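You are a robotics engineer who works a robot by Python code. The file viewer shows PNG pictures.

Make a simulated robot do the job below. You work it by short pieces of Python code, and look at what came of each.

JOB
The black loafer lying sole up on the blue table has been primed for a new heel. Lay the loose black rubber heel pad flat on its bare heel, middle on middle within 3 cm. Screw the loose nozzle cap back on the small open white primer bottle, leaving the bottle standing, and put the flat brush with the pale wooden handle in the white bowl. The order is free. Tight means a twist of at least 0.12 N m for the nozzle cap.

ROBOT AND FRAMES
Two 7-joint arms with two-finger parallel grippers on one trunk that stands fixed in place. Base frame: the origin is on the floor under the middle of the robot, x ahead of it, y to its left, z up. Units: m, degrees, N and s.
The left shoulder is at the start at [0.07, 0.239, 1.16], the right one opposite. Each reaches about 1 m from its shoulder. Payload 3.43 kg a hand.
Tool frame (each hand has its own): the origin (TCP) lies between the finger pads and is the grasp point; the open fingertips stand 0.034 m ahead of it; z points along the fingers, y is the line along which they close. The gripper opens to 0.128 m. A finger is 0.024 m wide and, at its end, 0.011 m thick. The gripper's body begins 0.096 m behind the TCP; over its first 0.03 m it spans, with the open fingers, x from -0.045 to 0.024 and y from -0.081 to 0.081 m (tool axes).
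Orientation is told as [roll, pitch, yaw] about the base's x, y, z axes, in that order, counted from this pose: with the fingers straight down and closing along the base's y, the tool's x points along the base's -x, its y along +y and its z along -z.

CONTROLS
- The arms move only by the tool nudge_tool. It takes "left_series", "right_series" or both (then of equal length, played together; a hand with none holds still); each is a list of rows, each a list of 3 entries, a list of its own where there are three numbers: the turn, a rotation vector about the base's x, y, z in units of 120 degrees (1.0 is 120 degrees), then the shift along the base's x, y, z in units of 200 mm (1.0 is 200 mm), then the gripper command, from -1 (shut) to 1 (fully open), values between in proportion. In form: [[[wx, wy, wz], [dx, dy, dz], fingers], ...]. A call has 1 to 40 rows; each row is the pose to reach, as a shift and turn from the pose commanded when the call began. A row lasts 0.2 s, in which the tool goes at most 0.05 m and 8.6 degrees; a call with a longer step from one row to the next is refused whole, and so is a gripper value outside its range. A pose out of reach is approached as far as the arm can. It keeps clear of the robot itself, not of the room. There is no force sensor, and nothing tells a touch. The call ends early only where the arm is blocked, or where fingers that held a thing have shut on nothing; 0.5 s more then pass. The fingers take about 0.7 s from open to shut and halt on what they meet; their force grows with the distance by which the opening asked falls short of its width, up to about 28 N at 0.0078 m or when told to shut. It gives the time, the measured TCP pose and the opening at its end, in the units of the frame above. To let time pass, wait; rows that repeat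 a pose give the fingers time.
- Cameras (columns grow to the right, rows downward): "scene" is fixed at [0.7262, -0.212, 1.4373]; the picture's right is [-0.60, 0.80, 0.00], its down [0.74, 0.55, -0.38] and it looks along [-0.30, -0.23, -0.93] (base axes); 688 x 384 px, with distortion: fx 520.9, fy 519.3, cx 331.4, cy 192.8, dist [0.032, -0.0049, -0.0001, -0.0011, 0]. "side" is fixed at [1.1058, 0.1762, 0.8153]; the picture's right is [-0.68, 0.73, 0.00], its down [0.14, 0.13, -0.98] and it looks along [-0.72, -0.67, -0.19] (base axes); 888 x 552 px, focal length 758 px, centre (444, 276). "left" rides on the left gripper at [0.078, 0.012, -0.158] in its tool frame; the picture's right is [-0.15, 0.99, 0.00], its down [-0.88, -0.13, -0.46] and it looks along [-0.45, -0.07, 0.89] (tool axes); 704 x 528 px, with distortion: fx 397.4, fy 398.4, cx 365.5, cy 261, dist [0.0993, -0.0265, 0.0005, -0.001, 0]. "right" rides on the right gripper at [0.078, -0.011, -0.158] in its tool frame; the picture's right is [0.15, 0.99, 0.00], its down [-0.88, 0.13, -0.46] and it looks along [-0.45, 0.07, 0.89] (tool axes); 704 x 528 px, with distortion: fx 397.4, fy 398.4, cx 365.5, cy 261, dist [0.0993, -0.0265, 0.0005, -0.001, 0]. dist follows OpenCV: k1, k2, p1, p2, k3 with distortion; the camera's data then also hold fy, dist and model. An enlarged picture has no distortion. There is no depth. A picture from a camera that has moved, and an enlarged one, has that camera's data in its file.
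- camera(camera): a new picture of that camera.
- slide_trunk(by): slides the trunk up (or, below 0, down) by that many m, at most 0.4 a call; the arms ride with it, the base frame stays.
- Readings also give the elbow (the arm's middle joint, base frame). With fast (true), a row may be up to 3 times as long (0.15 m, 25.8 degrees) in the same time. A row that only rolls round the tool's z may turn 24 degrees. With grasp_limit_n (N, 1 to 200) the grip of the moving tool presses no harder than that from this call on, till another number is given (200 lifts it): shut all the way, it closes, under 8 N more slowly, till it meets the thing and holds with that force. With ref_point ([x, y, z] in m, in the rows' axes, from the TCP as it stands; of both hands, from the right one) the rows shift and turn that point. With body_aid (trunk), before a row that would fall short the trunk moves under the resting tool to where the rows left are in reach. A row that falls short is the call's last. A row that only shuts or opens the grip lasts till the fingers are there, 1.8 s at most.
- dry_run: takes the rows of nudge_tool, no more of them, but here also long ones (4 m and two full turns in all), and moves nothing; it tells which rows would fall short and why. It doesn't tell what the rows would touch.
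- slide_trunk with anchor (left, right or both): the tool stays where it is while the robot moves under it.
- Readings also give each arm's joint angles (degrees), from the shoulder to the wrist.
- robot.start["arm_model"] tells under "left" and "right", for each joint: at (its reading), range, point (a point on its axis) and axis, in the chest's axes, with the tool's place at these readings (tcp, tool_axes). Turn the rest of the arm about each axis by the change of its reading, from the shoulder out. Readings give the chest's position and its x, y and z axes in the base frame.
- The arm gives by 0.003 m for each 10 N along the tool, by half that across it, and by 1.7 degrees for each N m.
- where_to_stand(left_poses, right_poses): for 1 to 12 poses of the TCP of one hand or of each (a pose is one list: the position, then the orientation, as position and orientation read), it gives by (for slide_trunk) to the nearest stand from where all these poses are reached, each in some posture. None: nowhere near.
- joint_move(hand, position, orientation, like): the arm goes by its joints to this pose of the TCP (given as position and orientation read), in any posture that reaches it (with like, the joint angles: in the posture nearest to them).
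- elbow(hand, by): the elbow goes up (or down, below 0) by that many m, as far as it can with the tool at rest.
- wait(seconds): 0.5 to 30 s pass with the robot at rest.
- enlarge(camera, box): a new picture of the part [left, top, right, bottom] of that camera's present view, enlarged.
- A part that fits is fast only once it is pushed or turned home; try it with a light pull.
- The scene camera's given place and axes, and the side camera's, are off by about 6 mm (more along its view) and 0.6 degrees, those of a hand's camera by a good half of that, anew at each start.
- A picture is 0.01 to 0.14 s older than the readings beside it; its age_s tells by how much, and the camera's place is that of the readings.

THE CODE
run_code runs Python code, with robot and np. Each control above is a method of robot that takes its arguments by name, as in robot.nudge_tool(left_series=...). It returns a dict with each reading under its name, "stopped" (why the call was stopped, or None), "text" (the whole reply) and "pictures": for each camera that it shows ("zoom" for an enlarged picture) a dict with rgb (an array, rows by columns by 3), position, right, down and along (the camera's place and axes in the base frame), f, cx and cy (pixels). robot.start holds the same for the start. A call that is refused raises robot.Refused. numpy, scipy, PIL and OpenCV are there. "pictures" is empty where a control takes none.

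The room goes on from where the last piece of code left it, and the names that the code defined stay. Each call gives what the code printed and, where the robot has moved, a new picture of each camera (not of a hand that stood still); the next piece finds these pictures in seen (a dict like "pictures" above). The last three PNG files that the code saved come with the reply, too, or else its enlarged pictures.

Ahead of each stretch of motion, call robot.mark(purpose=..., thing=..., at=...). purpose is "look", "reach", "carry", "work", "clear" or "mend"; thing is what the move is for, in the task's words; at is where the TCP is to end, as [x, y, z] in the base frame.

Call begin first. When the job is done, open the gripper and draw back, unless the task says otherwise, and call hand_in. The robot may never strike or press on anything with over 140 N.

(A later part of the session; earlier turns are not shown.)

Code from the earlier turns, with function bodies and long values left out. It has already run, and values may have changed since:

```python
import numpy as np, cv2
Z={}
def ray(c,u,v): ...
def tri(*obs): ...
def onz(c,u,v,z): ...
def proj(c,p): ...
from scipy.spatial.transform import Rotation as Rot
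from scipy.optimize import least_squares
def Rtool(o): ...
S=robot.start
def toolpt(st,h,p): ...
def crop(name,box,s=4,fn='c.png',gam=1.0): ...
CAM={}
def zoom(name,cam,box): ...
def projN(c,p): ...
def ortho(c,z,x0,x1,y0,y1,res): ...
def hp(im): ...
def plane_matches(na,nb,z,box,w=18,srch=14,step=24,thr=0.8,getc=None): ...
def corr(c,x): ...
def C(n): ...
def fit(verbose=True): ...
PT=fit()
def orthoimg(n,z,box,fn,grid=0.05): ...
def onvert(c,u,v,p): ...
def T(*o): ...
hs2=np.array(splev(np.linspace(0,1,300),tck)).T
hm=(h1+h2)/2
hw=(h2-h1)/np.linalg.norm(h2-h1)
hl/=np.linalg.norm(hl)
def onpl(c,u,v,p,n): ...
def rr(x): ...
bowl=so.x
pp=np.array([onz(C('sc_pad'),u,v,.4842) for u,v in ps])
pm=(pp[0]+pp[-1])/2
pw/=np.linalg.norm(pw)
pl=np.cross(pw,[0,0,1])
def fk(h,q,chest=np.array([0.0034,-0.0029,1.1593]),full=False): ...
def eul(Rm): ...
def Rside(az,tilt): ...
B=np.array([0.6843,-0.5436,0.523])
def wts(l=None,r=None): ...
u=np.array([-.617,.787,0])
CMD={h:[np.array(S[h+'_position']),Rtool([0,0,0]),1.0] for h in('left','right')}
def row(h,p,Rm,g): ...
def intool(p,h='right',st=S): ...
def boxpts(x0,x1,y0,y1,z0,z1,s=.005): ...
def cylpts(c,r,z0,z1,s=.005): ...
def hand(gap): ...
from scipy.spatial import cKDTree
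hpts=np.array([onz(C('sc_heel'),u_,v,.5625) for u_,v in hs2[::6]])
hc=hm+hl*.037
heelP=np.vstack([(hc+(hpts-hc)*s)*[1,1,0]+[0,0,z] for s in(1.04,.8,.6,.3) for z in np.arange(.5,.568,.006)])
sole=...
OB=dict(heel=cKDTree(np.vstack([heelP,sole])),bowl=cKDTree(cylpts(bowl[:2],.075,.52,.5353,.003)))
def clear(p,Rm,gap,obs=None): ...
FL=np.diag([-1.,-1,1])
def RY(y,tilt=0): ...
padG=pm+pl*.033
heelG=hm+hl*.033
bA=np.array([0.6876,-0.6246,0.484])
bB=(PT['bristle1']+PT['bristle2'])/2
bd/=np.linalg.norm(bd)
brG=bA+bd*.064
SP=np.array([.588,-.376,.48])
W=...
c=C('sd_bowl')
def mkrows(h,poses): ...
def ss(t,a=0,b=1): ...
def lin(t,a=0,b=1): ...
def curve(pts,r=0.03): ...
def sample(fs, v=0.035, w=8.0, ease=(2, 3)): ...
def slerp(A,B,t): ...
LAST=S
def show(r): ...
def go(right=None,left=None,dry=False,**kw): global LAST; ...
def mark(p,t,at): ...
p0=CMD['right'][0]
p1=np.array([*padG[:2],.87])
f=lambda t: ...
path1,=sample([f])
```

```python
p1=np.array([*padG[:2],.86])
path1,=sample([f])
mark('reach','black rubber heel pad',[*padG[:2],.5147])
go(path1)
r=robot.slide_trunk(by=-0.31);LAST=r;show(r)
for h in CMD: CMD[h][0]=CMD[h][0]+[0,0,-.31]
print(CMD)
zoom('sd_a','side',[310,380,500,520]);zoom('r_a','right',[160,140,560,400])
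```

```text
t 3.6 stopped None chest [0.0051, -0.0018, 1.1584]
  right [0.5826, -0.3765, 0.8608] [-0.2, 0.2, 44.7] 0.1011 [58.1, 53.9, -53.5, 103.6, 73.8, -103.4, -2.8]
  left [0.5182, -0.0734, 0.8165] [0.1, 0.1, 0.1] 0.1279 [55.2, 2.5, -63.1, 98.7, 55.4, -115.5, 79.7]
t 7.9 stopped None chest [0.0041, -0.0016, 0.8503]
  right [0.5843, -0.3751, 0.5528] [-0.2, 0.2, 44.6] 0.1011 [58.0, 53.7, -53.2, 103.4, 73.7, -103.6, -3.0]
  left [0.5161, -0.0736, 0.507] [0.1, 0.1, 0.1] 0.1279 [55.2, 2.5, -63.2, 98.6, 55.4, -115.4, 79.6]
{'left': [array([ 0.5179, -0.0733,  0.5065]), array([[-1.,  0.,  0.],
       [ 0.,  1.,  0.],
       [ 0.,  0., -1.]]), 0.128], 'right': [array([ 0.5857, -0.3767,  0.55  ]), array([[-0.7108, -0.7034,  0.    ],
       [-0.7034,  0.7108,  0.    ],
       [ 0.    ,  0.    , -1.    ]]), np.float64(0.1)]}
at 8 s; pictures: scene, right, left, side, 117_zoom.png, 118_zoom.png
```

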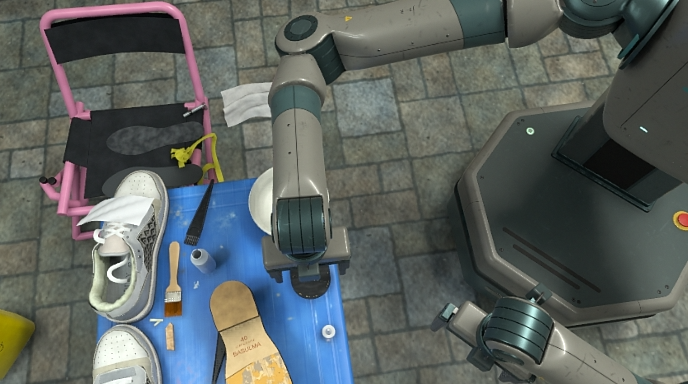

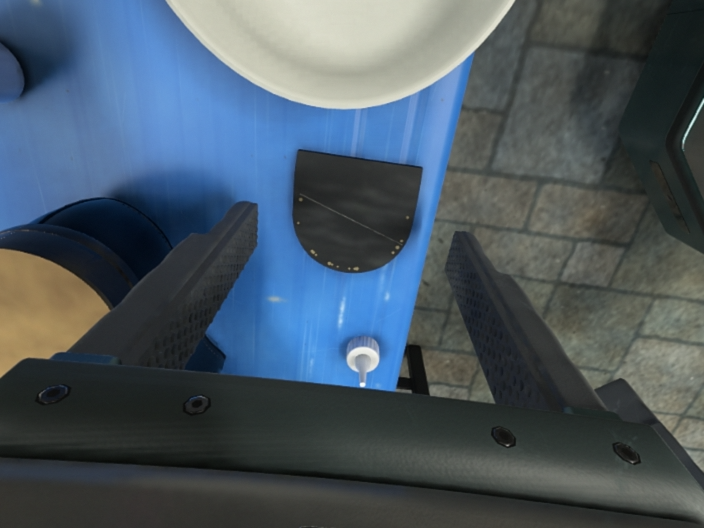

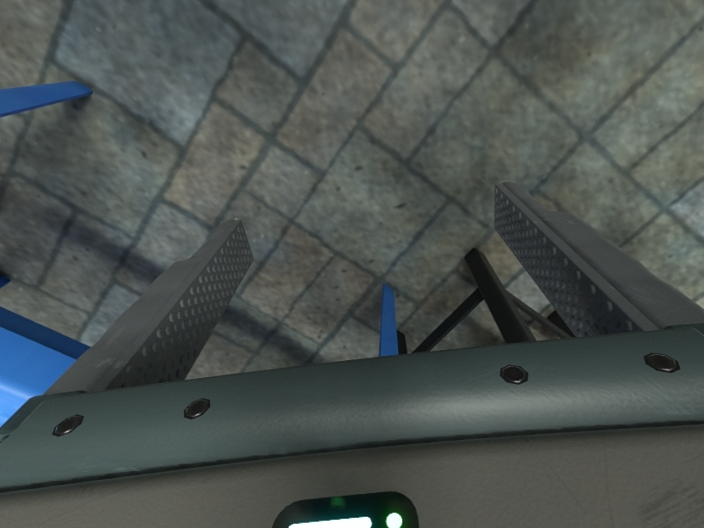

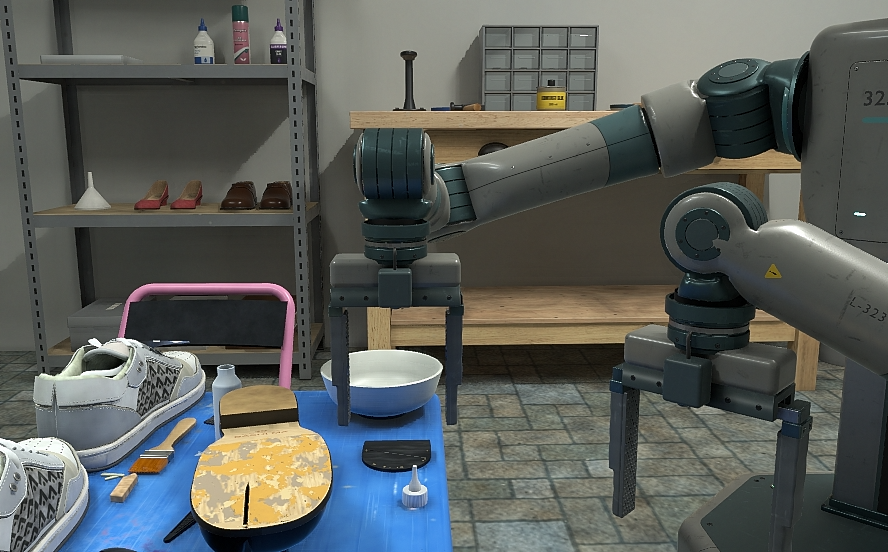

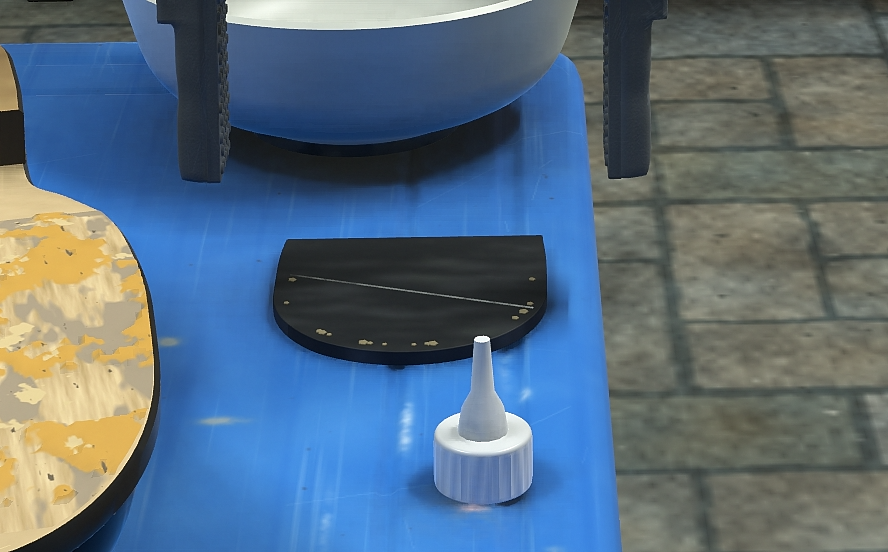

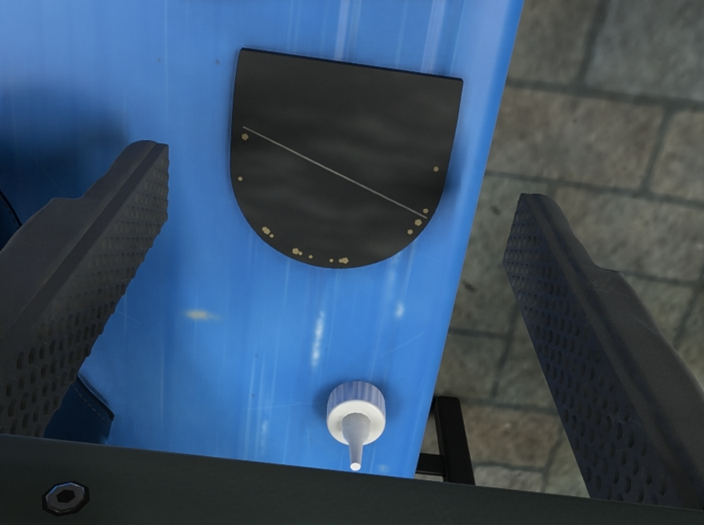

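```python
MOUNT={}
for h in('left','right'):
    c=C('s_'+h);Rt=Rtool(S[h+'_orientation'])
    MOUNT[h]=(Rt.T@(c['position']-S[h+'_position']),Rt.T@np.stack([c['right'],c['down'],c['along']],1))
def handcam(n,p,Rm):
    t,Rc=MOUNT[CAM[n]];d=dict(Z[n]);d['position']=p+Rm@t;d['right'],d['down'],d['along']=(Rm@Rc).T;return d
def locate(h,fing,lms,gap=None):
    gap=gap or LAST[h+'_finger_gap'];p0,R_,_=CMD[h]
    def res(x):
        p=p0+x[:3];Rm=Rot.from_rotvec(x[3:]).as_matrix()@R_;r=list(x[:3]/.003)+list(x[3:]/np.radians(.4))
        for n,sx,sy,u_,v in fing:
            c=C(n);q=p+Rm@[sx*.0118,sy*(gap/2+.0007),.0341];r+=list((proj(c,q)-[u_,v])/c['f']*np.linalg.norm(q-c['position'])/.0003)
        for n,q,u_,v in lms:
            c=handcam(n,p,Rm);r+=list((proj(c,q)-[u_,v])/c['f']*np.linalg.norm(q-c['position'])/.0004)
        return r
    so=least_squares(res,np.zeros(6),x_scale=.001)
    p=p0+so.x[:3];Rm=Rot.from_rotvec(so.x[3:]).as_matrix()@R_
    print('located',p,eul(Rm),'minus cmd',so.x[:3],'res',so.fun[6:].round(1));return p,Rm
pv,Rv=locate('right',[('sd_a',-1,-1,220,182),('sd_a',-1,1,608,179)],[('r_a',PT['pad_l1'],243,126),('r_a',PT['pad_l2'],429,219),('r_a',PT['cap_tip'],355.5,467),('r_a',PT['spot'],199,315),('r_a',PT['pad_c2'],463,82),('r_a',PT['pad_c1'],239,51)])
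```

```text
located [ 0.584  -0.3753  0.5529] [-0.2712 -0.0917 44.539 ] minus cmd [-0.0017  0.0014  0.0029] res [ 0.1  0.2 -0.1  0.2  0.2  1.6 -2.3 -0.6  0.7 -0.4 -0.4  0.4  0.4  0.3
  1.4 -1.1]
at 8 s; pictures: none, as the robot has not moved
```

```python
CMD['right'][0]=pv.copy();CMD['right'][1]=Rtool([-0.2,0.05,44.6])
def line(h,p1,R1=None,g1=None):
    p0,R_,g0=CMD[h];p1=np.array(p1,float);R1=R_ if R1 is None else R1;g1=g0 if g1 is None else g1
    return lambda t:(p0+(p1-p0)*t,slerp(R_,R1,t),g0+(g1-g0)*t)
pa,=sample([line('right',[*padG[:2],.5148],RY(44.7),.09)],v=.016,ease=(1,2))
go(pa)
zoom('sd_a','side',[325,410,473,502]);zoom('r_a','right',[160,140,560,400])
```

```text
t 9.3 stopped None chest [0.0039, -0.0015, 0.8503]
  right [0.5851, -0.3779, 0.5135] [-0.1, 0.3, 44.5] 0.091 [54.9, 53.3, -54.3, 101.5, 71.0, -99.8, -4.5]
  left [0.5152, -0.0728, 0.507] [0.1, 0.1, 0.1] 0.1279 [55.2, 2.6, -63.2, 98.6, 55.3, -115.4, 79.5]
at 9 s; pictures: scene, right, side, 121_zoom.png, 122_zoom.png
```

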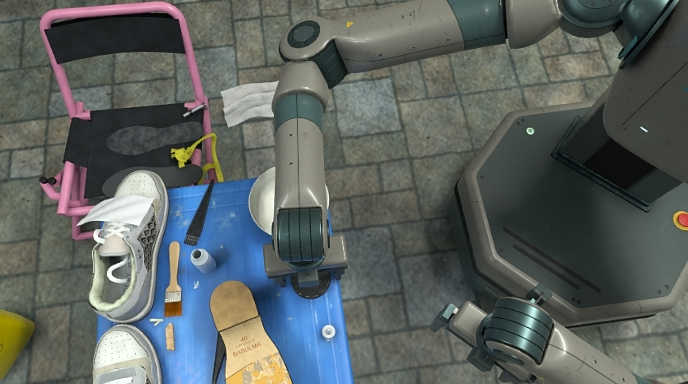

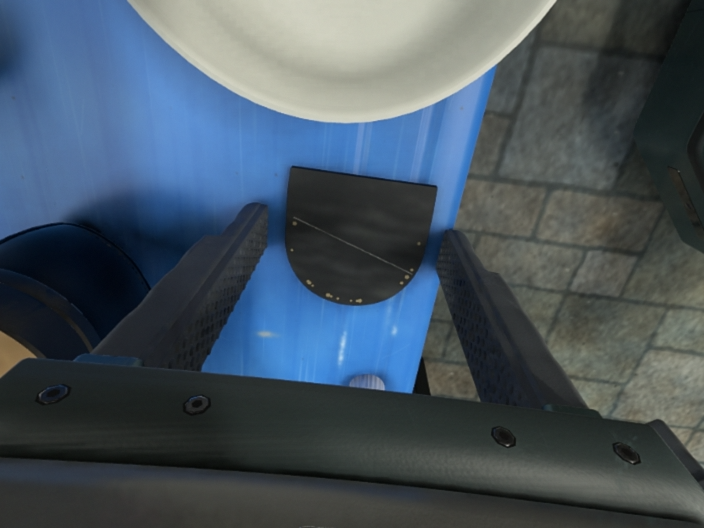

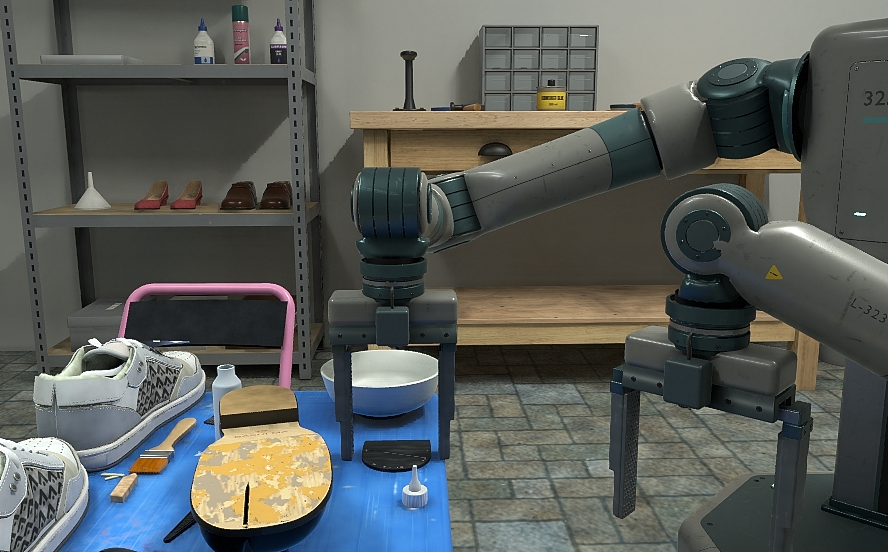

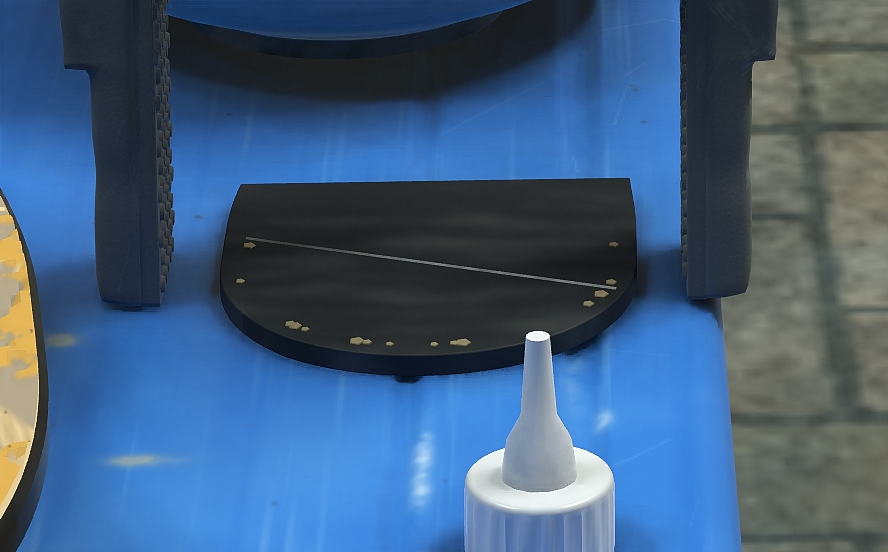

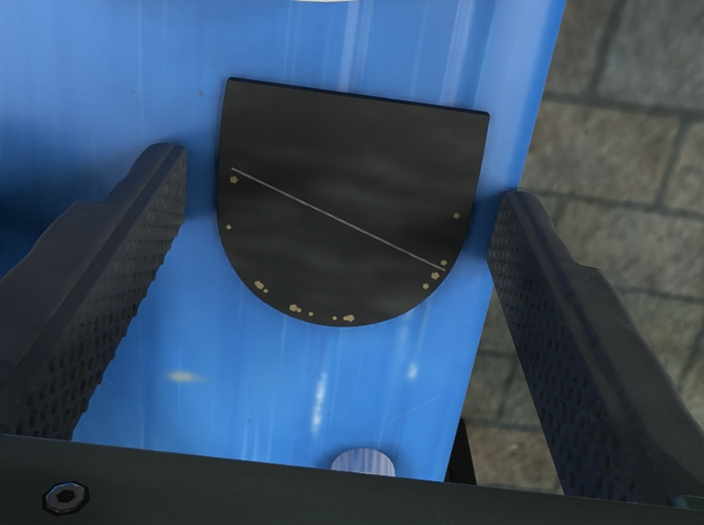

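```python
pv,Rv=locate('right',[('sd_a',-1,-1,161,305),('sd_a',-1,1,687,299)],[('r_a',PT['pad_l1'],231.5,168),('r_a',PT['pad_l2'],446,270.5),('r_a',PT['spot'],182,377)])
assert abs(pv[2]-.5147)<.0009
p,Rm,_=CMD['right']
go([(p,Rm,0.0)],grasp_limit_n=14)
zoom('sd_a','side',[325,410,473,502])
```

```text
located [ 0.5863 -0.3765  0.5147] [-0.0792  0.1109 44.5864] minus cmd [ 0.0006  0.0001 -0.0001] res [-0.8  0.3  0.2 -0.   0.2  0.4 -1.3 -0.1  0.2 -0.3]
t 10.4 stopped None chest [0.0037, -0.0014, 0.8502]
  right [0.5832, -0.3771, 0.5139] [0.1, 0.1, 44.8] 0.0731 [54.7, 53.4, -54.2, 101.6, 71.2, -99.7, -4.8]
  left [0.5152, -0.0728, 0.5069] [0.1, 0.1, 0.1] 0.1279 [55.2, 2.6, -63.2, 98.5, 55.3, -115.3, 79.5]
at 10 s; pictures: scene, right, side, 125_zoom.png
```

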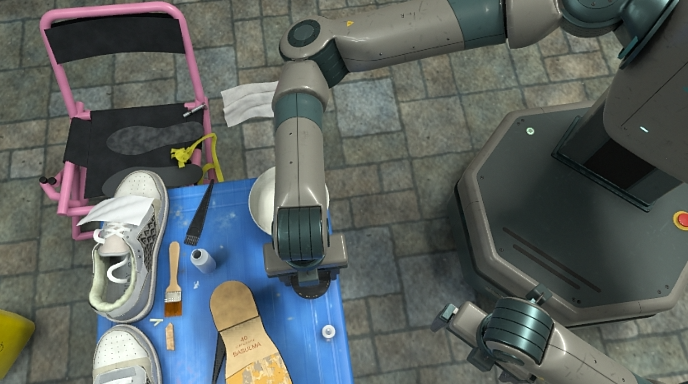

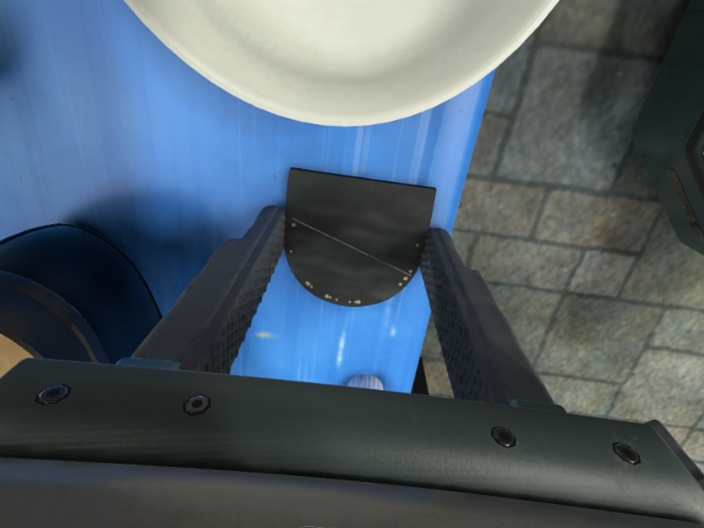

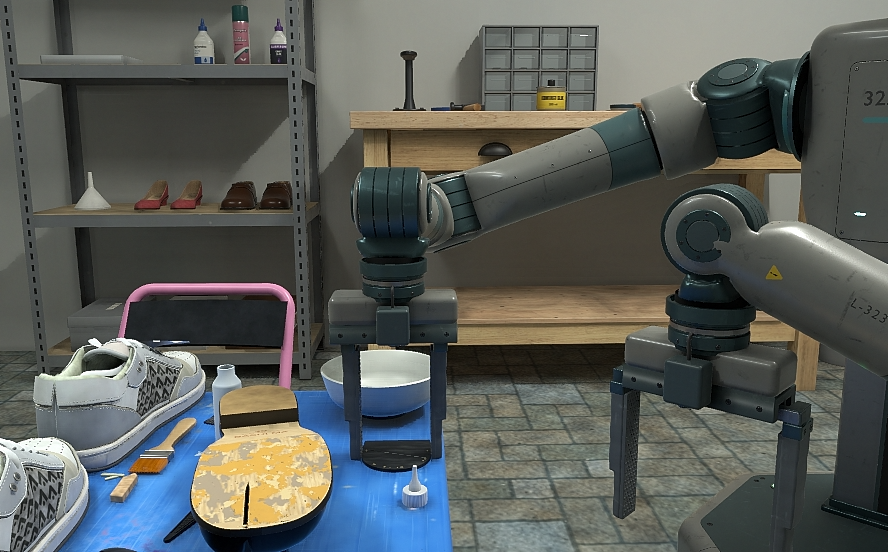

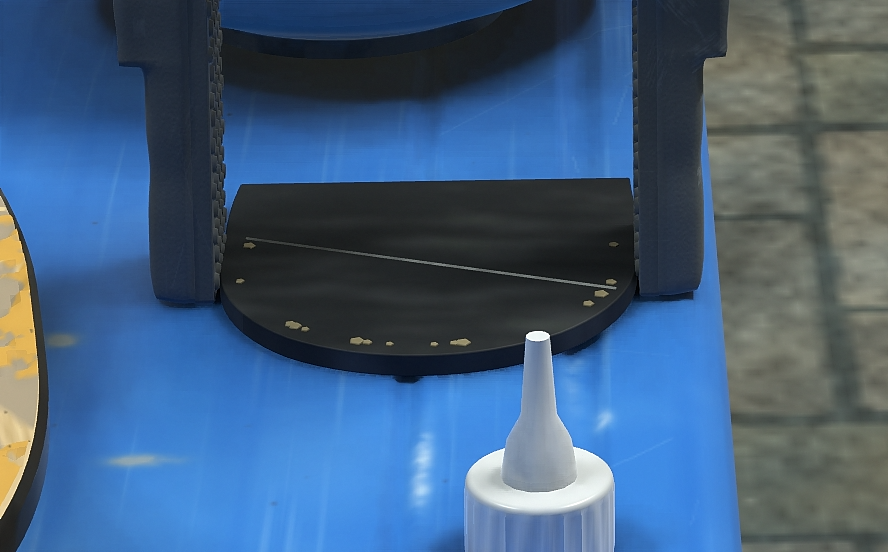

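```python
p0=CMD['right'][0]
cv_=curve([p0,[p0[0]+.012,p0[1],.632],[heelG[0]-.008,heelG[1]+.004,.632],[*heelG[:2],.606]],[.06,.024])
f=lambda t:(cv_(t),RY(44.7-165.5*lin(t,.05,.97),-0.9*t),0.0)
pa,=sample([f],v=.025,w=8.3,ease=(2,2))
assert go(pa,dry=True)
mark('carry','black rubber heel pad',[*heelG[:2],.5975])
go(pa)
zoom('sd_a','side',[185,345,333,437]);zoom('r_a','right',[160,140,560,400])
```

```text
23 rows: every row is in reach
t 12.6 stopped stopped in row 8 (right hand): the held thing left the tool; the commanded pose is now the measured one chest [0.0036, -0.002, 0.849]
  right [0.5941, -0.3784, 0.5911] [0.2, -0.1, -5.1] 0.0534 [66.1, 54.5, -58.2, 101.5, 78.5, -103.8, 46.8]
  left [0.5153, -0.0729, 0.5067] [0.1, 0.2, 0.1] 0.1279 [55.2, 2.5, -63.1, 98.6, 55.4, -115.5, 79.6]
clock: 12.6
left_position: [0.5153, -0.0729, 0.5067]
left_orientation: [0.1, 0.2, 0.1]
left_finger_gap: 0.1279
left_joint angles: [55.2, 2.5, -63.1, 98.6, 55.4, -115.5, 79.6]
left_elbow: [0.4332, 0.2289, 0.6163]
right_position: [0.5941, -0.3784, 0.5911]
right_orientation: [0.2, -0.1, -5.1]
right_finger_gap: 0.0534
right_joint angles: [66.1, 54.5, -58.2, 101.5, 78.5, -103.8, 46.8]
right_elbow: [0.3244, -0.5717, 0.7535]
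right joints allow a turn about the tool's z of: [130.0, -220.0]
trunk travel left (down, up): [-0.329, 0.611]
chest position: [0.0036, -0.002, 0.849]
chest axes: [[1.0, 0.0, -0.0041], [0.0, 1.0, 0.0018], [0.0041, -0.0018, 1.0]]
stopped in row 8 (right hand): the held thing left the tool; the commanded pose is now the measured one
Traceback (most recent call last):
  File "code22", line 8, in <module>
    go(pa)
    ~~^^^^
  File "code17", line 51, in go
    if r['stopped']: print(r['text']);raise RuntimeError('stopped')
                                      ^^^^^^^^^^^^^^^^^^^^^^^^^^^^^
RuntimeError: stopped
at 13 s; pictures: scene, right, side
```

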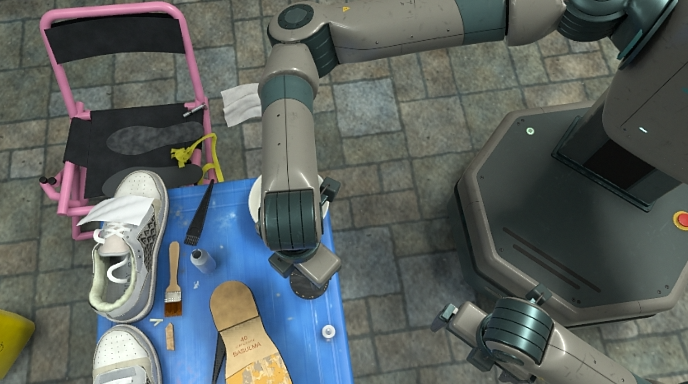

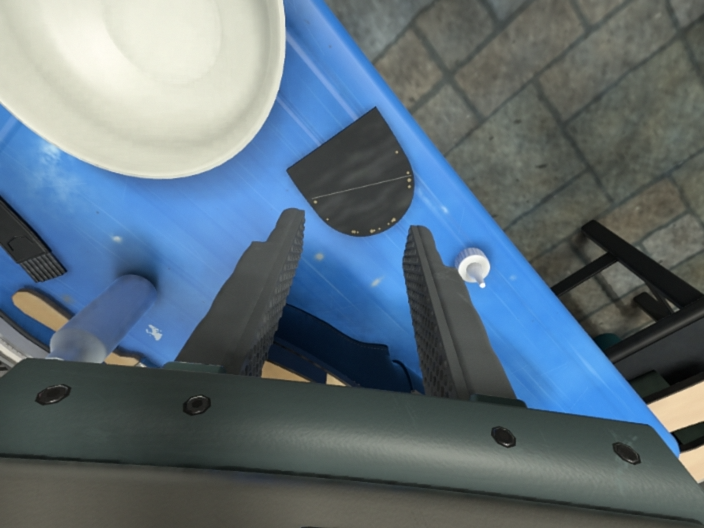

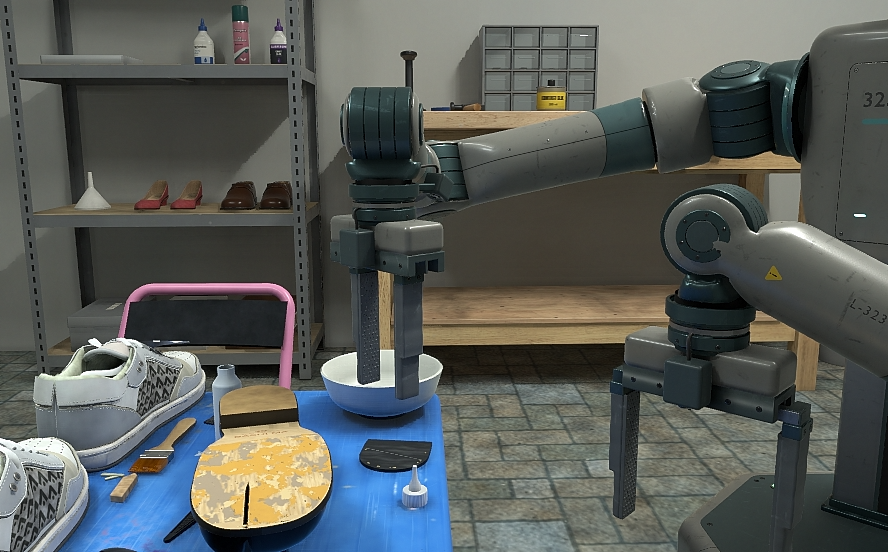

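```python
zoom('sd_a','side',[325,410,473,502]);zoom('r_a','right',[240,90,520,300]);zoom('sd_b','side',[325,335,473,427])
```

```text
at 14 s; pictures: 130_zoom.png, 131_zoom.png, 132_zoom.png
```

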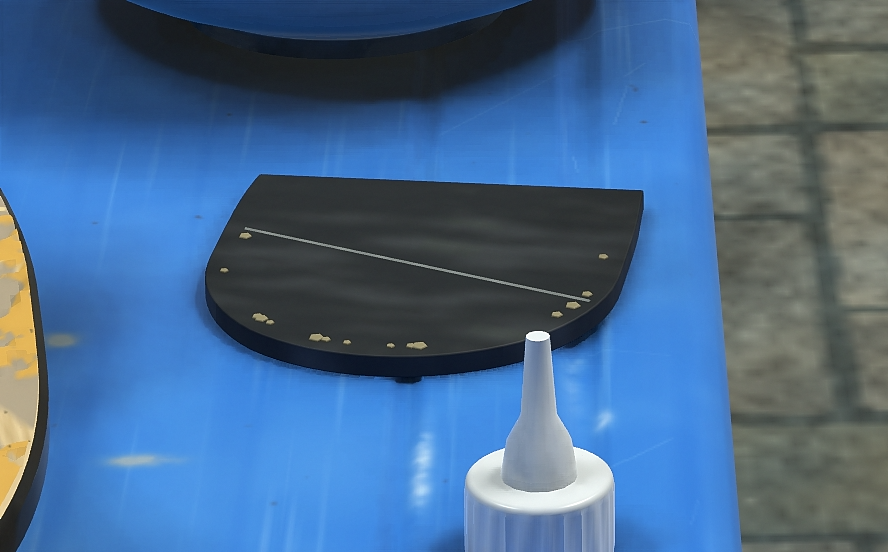

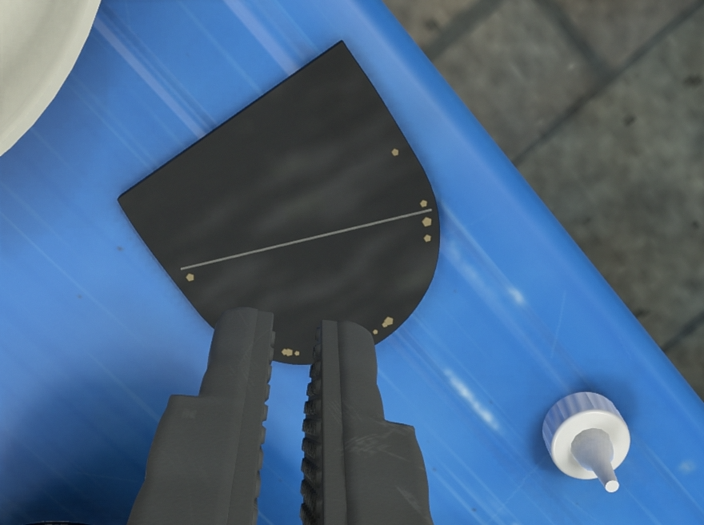

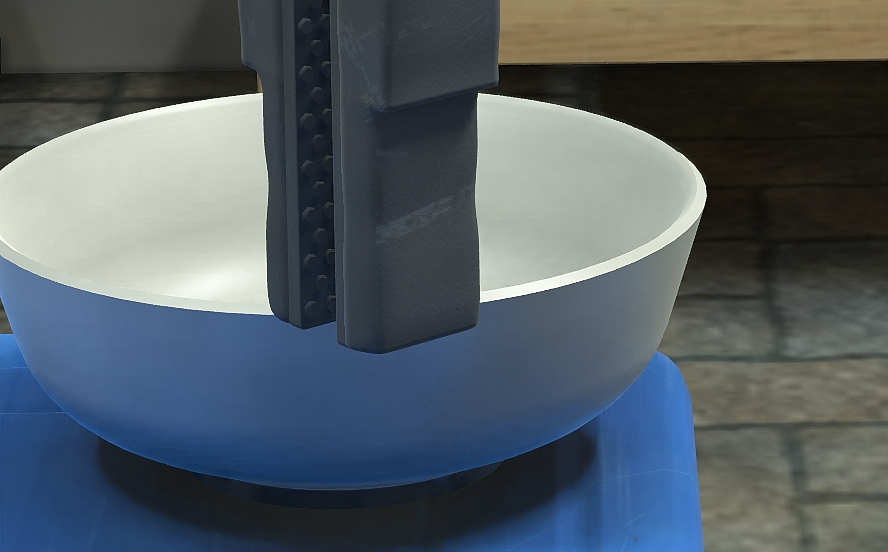

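```python
r=robot.camera(camera='right');print(r['text'])
c=C('sd_a')
q1,q2=onz(c,260,175,.4842),onz(c,643,191,.4842);l1,l2=onz(c,245,228,.4843),onz(c,589,300,.4843)
def ang(v): return np.degrees(np.arctan2(v[1],v[0]))
da=ang(l2-l1)-ang(PT['pad_l2']-PT['pad_l1']);print(da,ang(q2-q1)-ang(PT['pad_c2']-PT['pad_c1']))
Rz=Rot.from_euler('z',da,degrees=True).as_matrix()
tf=lambda p:Rz@(p-(PT['pad_l1']+PT['pad_l2'])/2)+(l1+l2)/2
print(tf(padG),tf(pm))
CMD['right']=[np.array(LAST['right_position']),Rtool(LAST['right_orientation']),0.0]
pv,Rv=locate('right',[('sd_b',-1,-1,302,329)],[('r_a',l1,181,269),('r_a',l2,431,210),('r_a',PT['cap_tip'],612,486.5),('r_a',q1,118,201),('r_a',q2,343,42)],gap=.011)
# outline of the pad, finely, from the hand camera
cc=handcam('r_a',pv,Rv);im=Z['r_a']['rgb'].astype(float)
pl2=Rz@pl;pw2=Rz@pw;pm2=tf(pm)
for a in np.arange(.004,.056,.004):
    ws=np.arange(.025,.045,.0001);uv=projN(cc,pm2+pl2*a+np.outer(ws,pw2));b=cv2.remap(im[...,2].astype(np.float32),uv[:,0:1].astype(np.float32),uv[:,1:2].astype(np.float32),cv2.INTER_LINEAR)[:,0]
    print(round(a,3),round(ws[np.where(b<115)[0].max()],4),end=' | ')
M=cv2.moments(np.c_[(pp-pm)@pw,(pp-pm)@pl].astype(np.float32)*1000);print('centroid',M['m10']/M['m00'],M['m01']/M['m00'])
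```

```text
taken
-8.027934310593452 -7.793297054541483
[ 0.5873 -0.3777  0.4841] [ 0.5608 -0.3974  0.4841]
located [ 0.5955 -0.3773  0.5917] [ 0.0395 -0.3538 -5.2473] minus cmd [0.0014 0.0011 0.0006] res [-0.4  0.3 -0.4 -0.1 -0.6 -0.8 -0.4 -0.1  0.6  0.3  0.5  0.9]
0.004 0.0365 | 0.008 0.0367 | 0.012 0.0369 | 0.016 0.037 | 0.02 0.0371 | 0.024 0.0371 | 0.028 0.037 | 0.032 0.037 | 0.036 0.0369 | 0.04 0.0367 | 0.044 0.0361 | 0.048 0.0353 | 0.052 0.0336 | centroid -0.24207980263067397 33.49411881310081
at 14 s; pictures: none, as the robot has not moved
```

```python
CMD['right']=[pv.copy(),Rtool([0.1,-0.25,-5.2]),0.0]
GA=.028;padG2=pm2+pl2*GA;py=44.67-7.95
p0,R_,_=CMD['right'];p1=np.array([*padG2[:2],.5141])
f=lambda t:(np.r_[p0[:2]+(p1-p0)[:2]*lin(t,0,.75),p0[2]+(p1[2]-p0[2])*t],slerp(R_,RY(py),lin(t,0,.8)),.092)
pa,=sample([f],v=.016,w=8.3,ease=(1,2))
mark('mend','black rubber heel pad',p1)
go(pa)
zoom('sd_a','side',[325,410,473,502]);zoom('r_a','right',[160,140,560,400])
```

```text
t 17.2 stopped None chest [0.0034, -0.0019, 0.8491]
  right [0.5823, -0.3811, 0.5144] [0.0, 0.1, 36.7] 0.0921 [60.1, 55.9, -62.3, 101.8, 74.3, -95.4, 4.3]
  left [0.5153, -0.0728, 0.5067] [0.1, 0.1, 0.1] 0.1279 [55.2, 2.5, -63.1, 98.6, 55.4, -115.5, 79.6]
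at 17 s; pictures: scene, right, side, 135_zoom.png, 136_zoom.png
```

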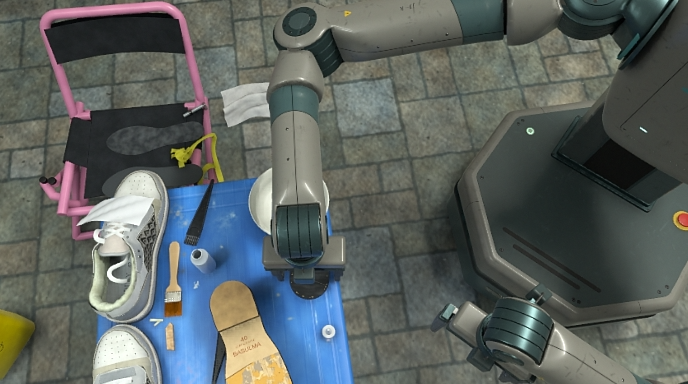

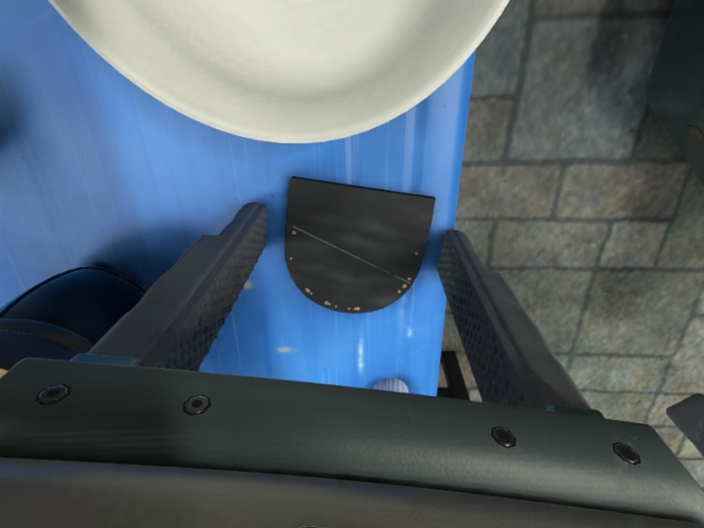

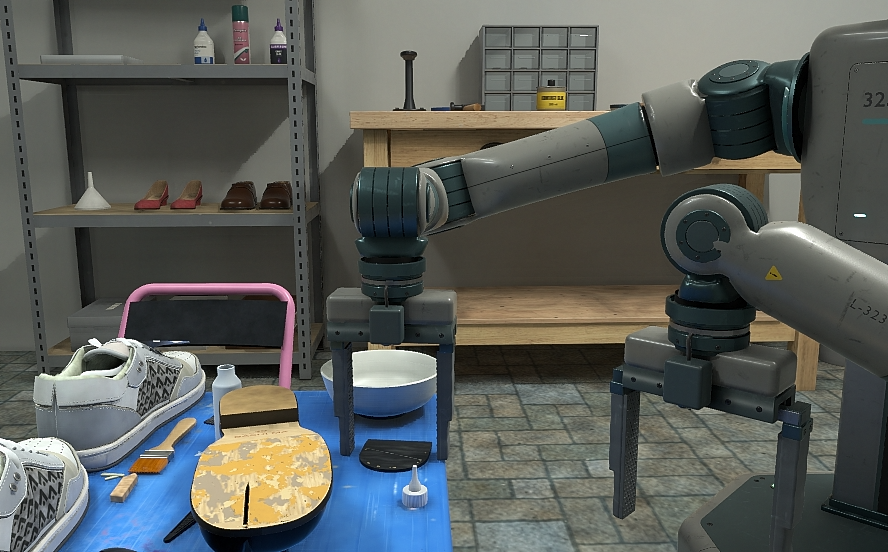

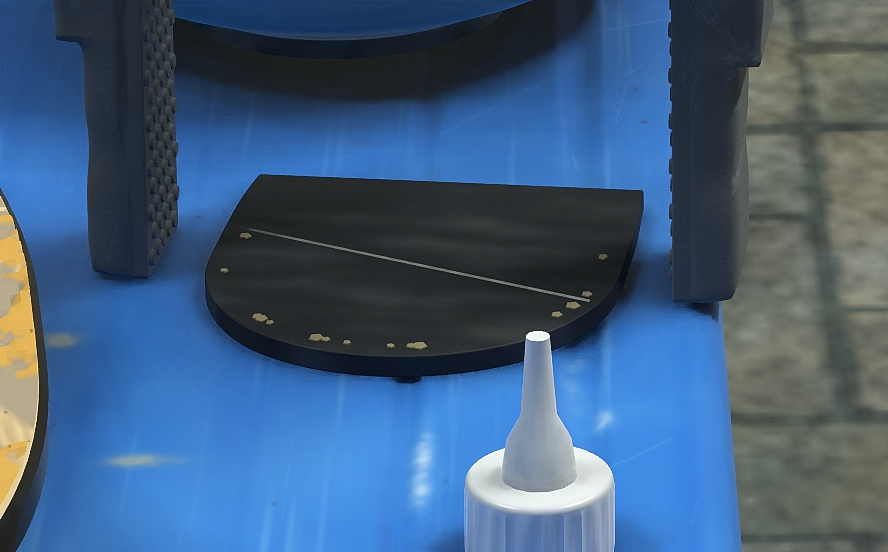

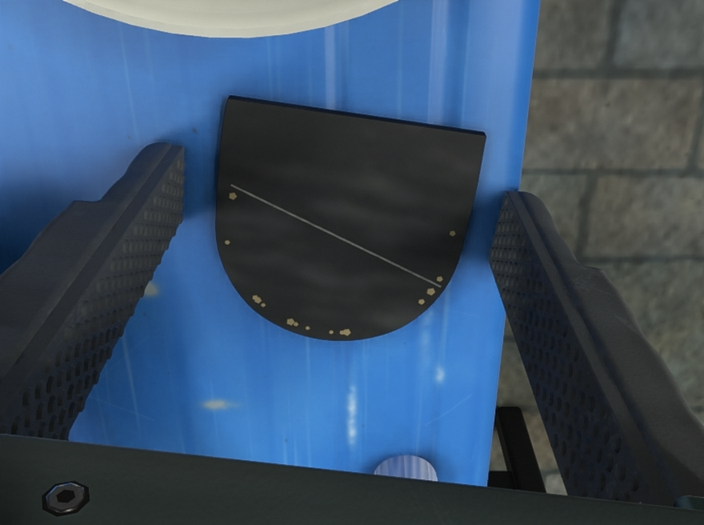

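```python
pv,Rv=locate('right',[('sd_a',-1,-1,149,278),('sd_a',-1,1,673,300)],[('r_a',l1,230.5,184.5),('r_a',l2,442,287),('r_a',PT['spot'],216,405)])
crop('sd_a',(60,200,260,320),4,'a.png',.6);crop('sd_a',(580,220,780,340),4,'b.png',.6)
```

```text
located [ 0.5835 -0.3811  0.5149] [ 0.0377  0.1228 36.8545] minus cmd [ 0.0003 -0.0004  0.0008] res [ 0.  -0.1 -0.7  0.4  0.4  1.  -1.1 -0.8 -0.3 -0.2]
at 17 s; pictures: a.png, b.png
```

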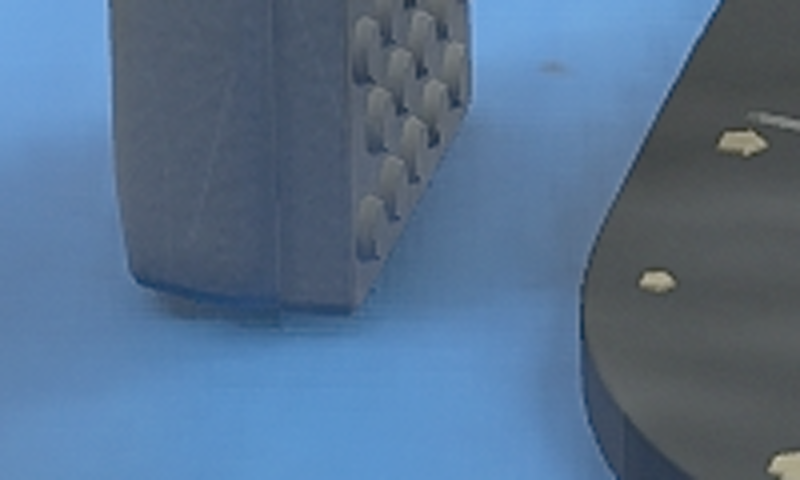

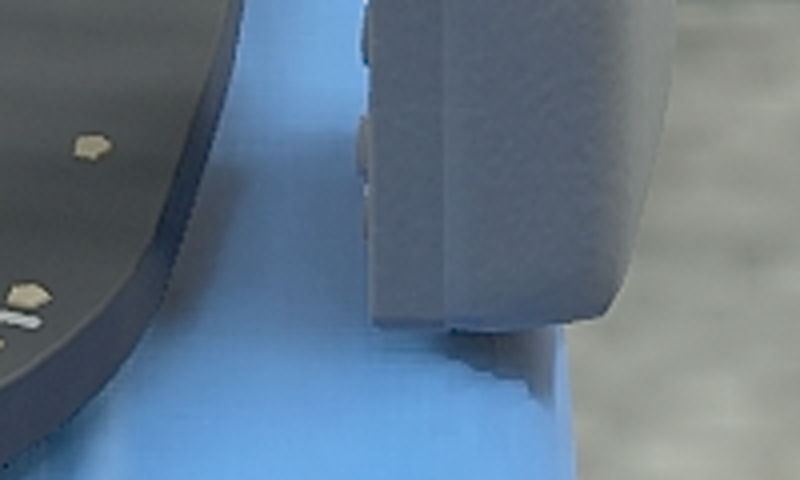

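```python
p,Rm,_=CMD['right'];p=p+[0,0,-.001]
go([(p,Rm,0.0),(p,Rm,0.0)],grasp_limit_n=9)
zoom('sd_a','side',[325,410,473,502]);zoom('r_a','right',[160,140,560,400])
```

```text
t 18.3 stopped None chest [0.0033, -0.0019, 0.8491]
  right [0.5827, -0.3809, 0.5143] [0.0, 0.0, 36.7] 0.0764 [60.0, 55.9, -62.3, 101.8, 74.3, -95.3, 4.4]
  left [0.5153, -0.0728, 0.5067] [0.1, 0.1, 0.1] 0.1279 [55.2, 2.5, -63.2, 98.6, 55.4, -115.5, 79.6]
at 18 s; pictures: scene, right, side, 139_zoom.png, 140_zoom.png
```

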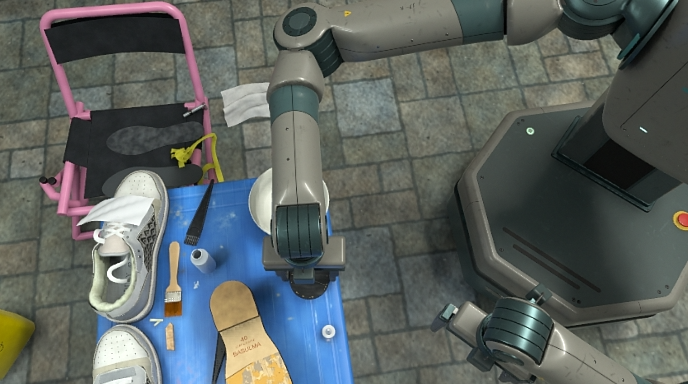

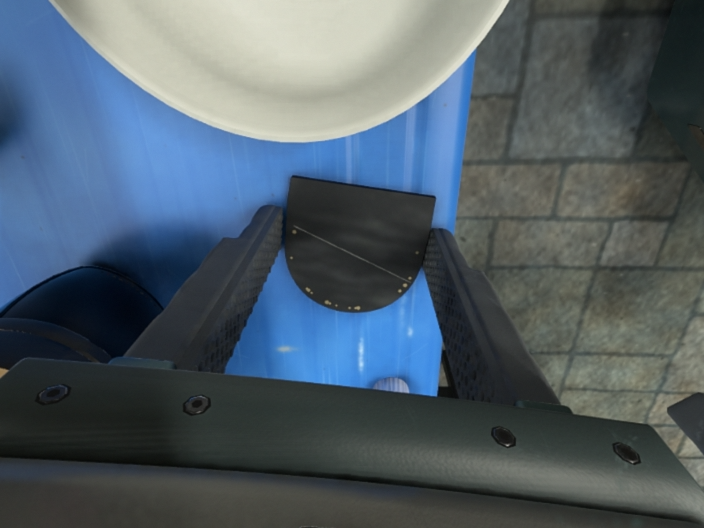

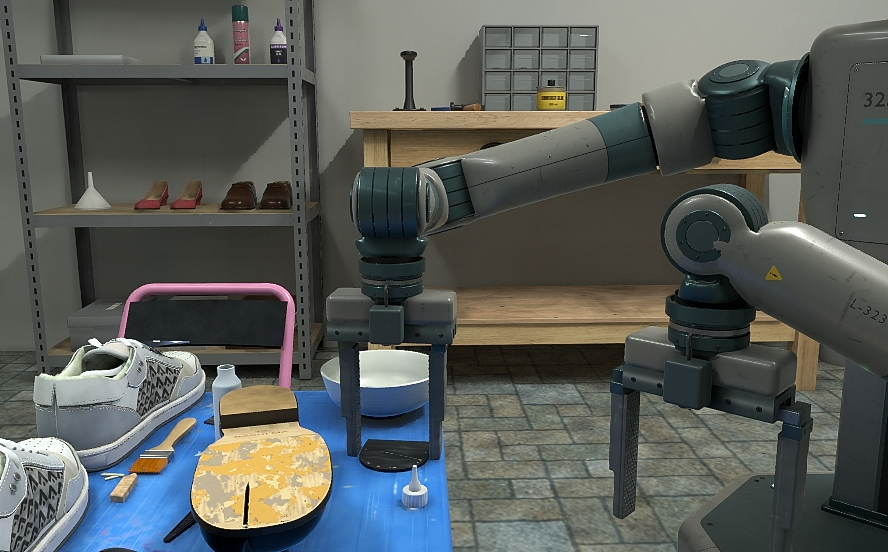

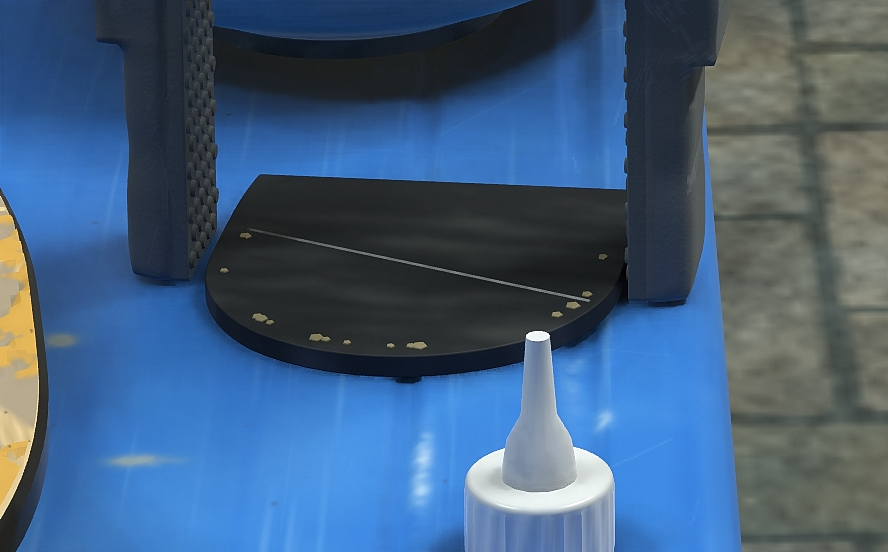

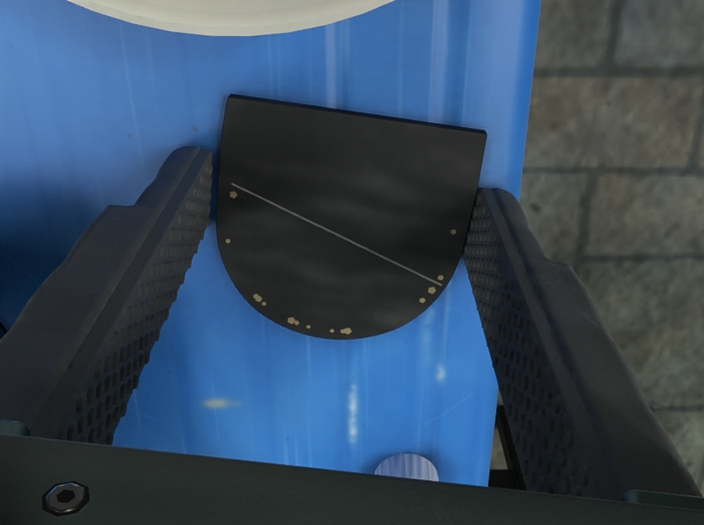

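```python
p,Rm,_=CMD['right'];p=p+[0,0,.0015]
go([(p,Rm,0.0),(p,Rm,0.0)],grasp_limit_n=9)
zoom('sd_a','side',[325,410,473,502]);zoom('r_a','right',[160,140,560,400])
```

```text
t 19.0 stopped None chest [0.0034, -0.0019, 0.849]
  right [0.5828, -0.3808, 0.5143] [0.0, 0.0, 36.7] 0.0735 [60.0, 55.9, -62.3, 101.8, 74.3, -95.3, 4.4]
  left [0.5153, -0.0729, 0.5067] [0.1, 0.1, 0.1] 0.1279 [55.2, 2.5, -63.2, 98.6, 55.4, -115.5, 79.6]
at 19 s; pictures: scene, right, side, 143_zoom.png, 144_zoom.png
```

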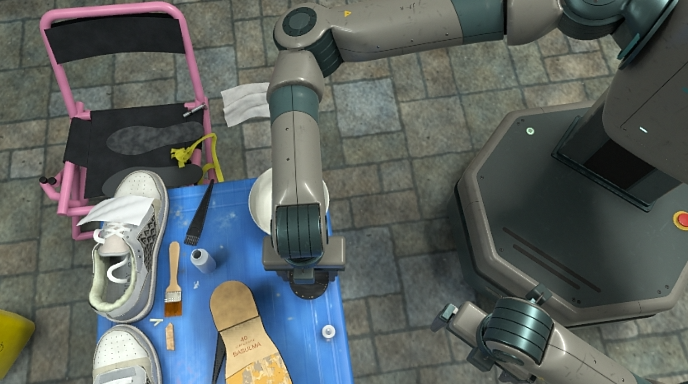

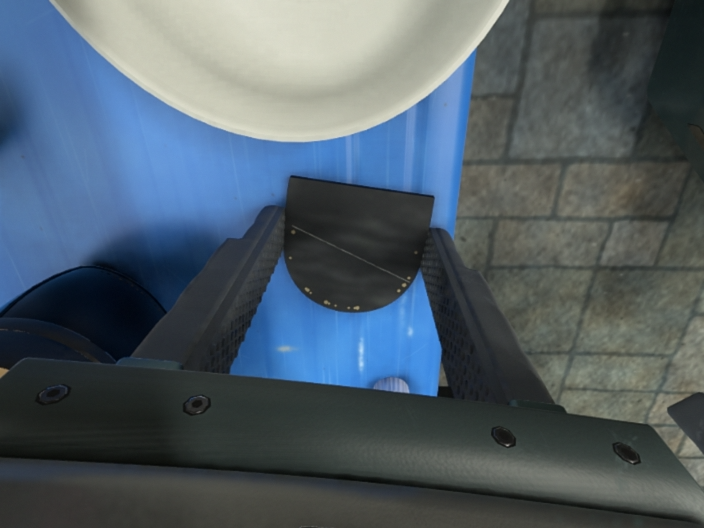

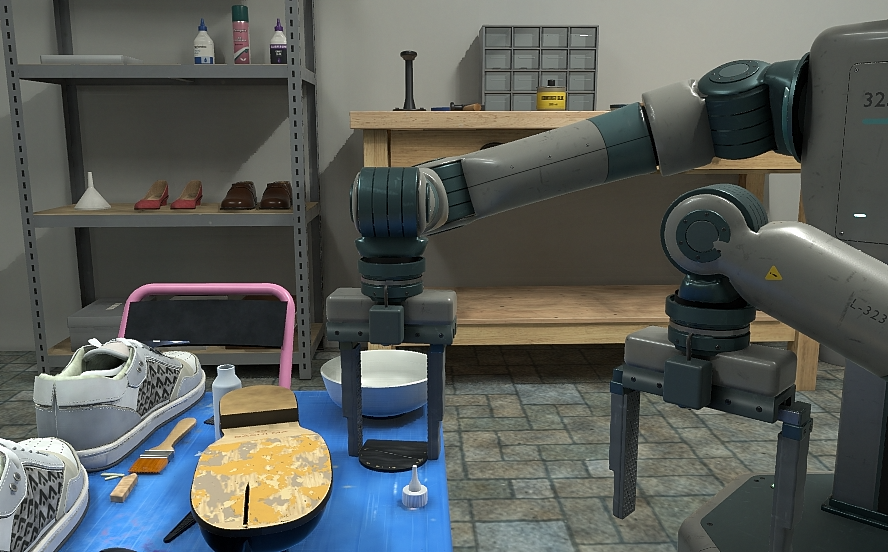

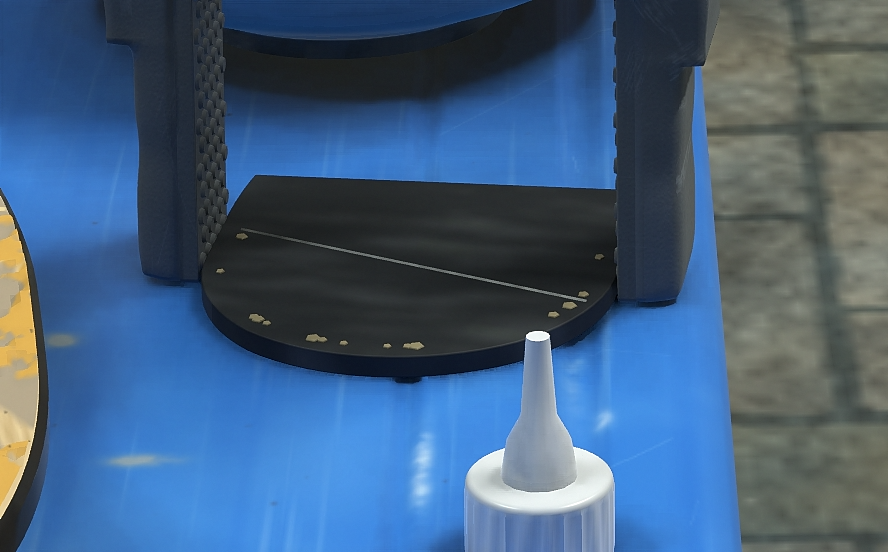

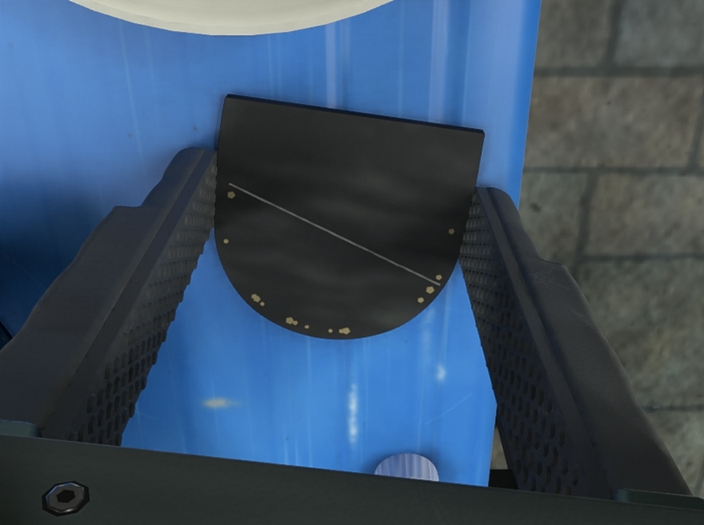

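```python
Z['r_g']=Z['r_a'];CAM['r_g']='right'
heelG=hm+hl*GA
mark('carry','black rubber heel pad',[*heelG[:2],.5975])
p,Rm,_=CMD['right']
go([(p+[0,0,d],Rm,0.0) for d in(.002,.007,.014,.018)])
zoom('sd_a','side',[325,400,473,492]);zoom('r_a','right',[160,140,560,400])
```

```text
t 20.5 stopped None chest [0.0036, -0.002, 0.849]
  right [0.5835, -0.3835, 0.5328] [0.1, 0.0, 36.7] 0.0733 [61.4, 56.1, -61.5, 102.4, 75.5, -97.1, 4.7]
  left [0.5153, -0.0729, 0.5067] [0.1, 0.1, 0.1] 0.1279 [55.2, 2.5, -63.1, 98.6, 55.4, -115.5, 79.6]
at 20 s; pictures: scene, right, side, 147_zoom.png, 148_zoom.png
```

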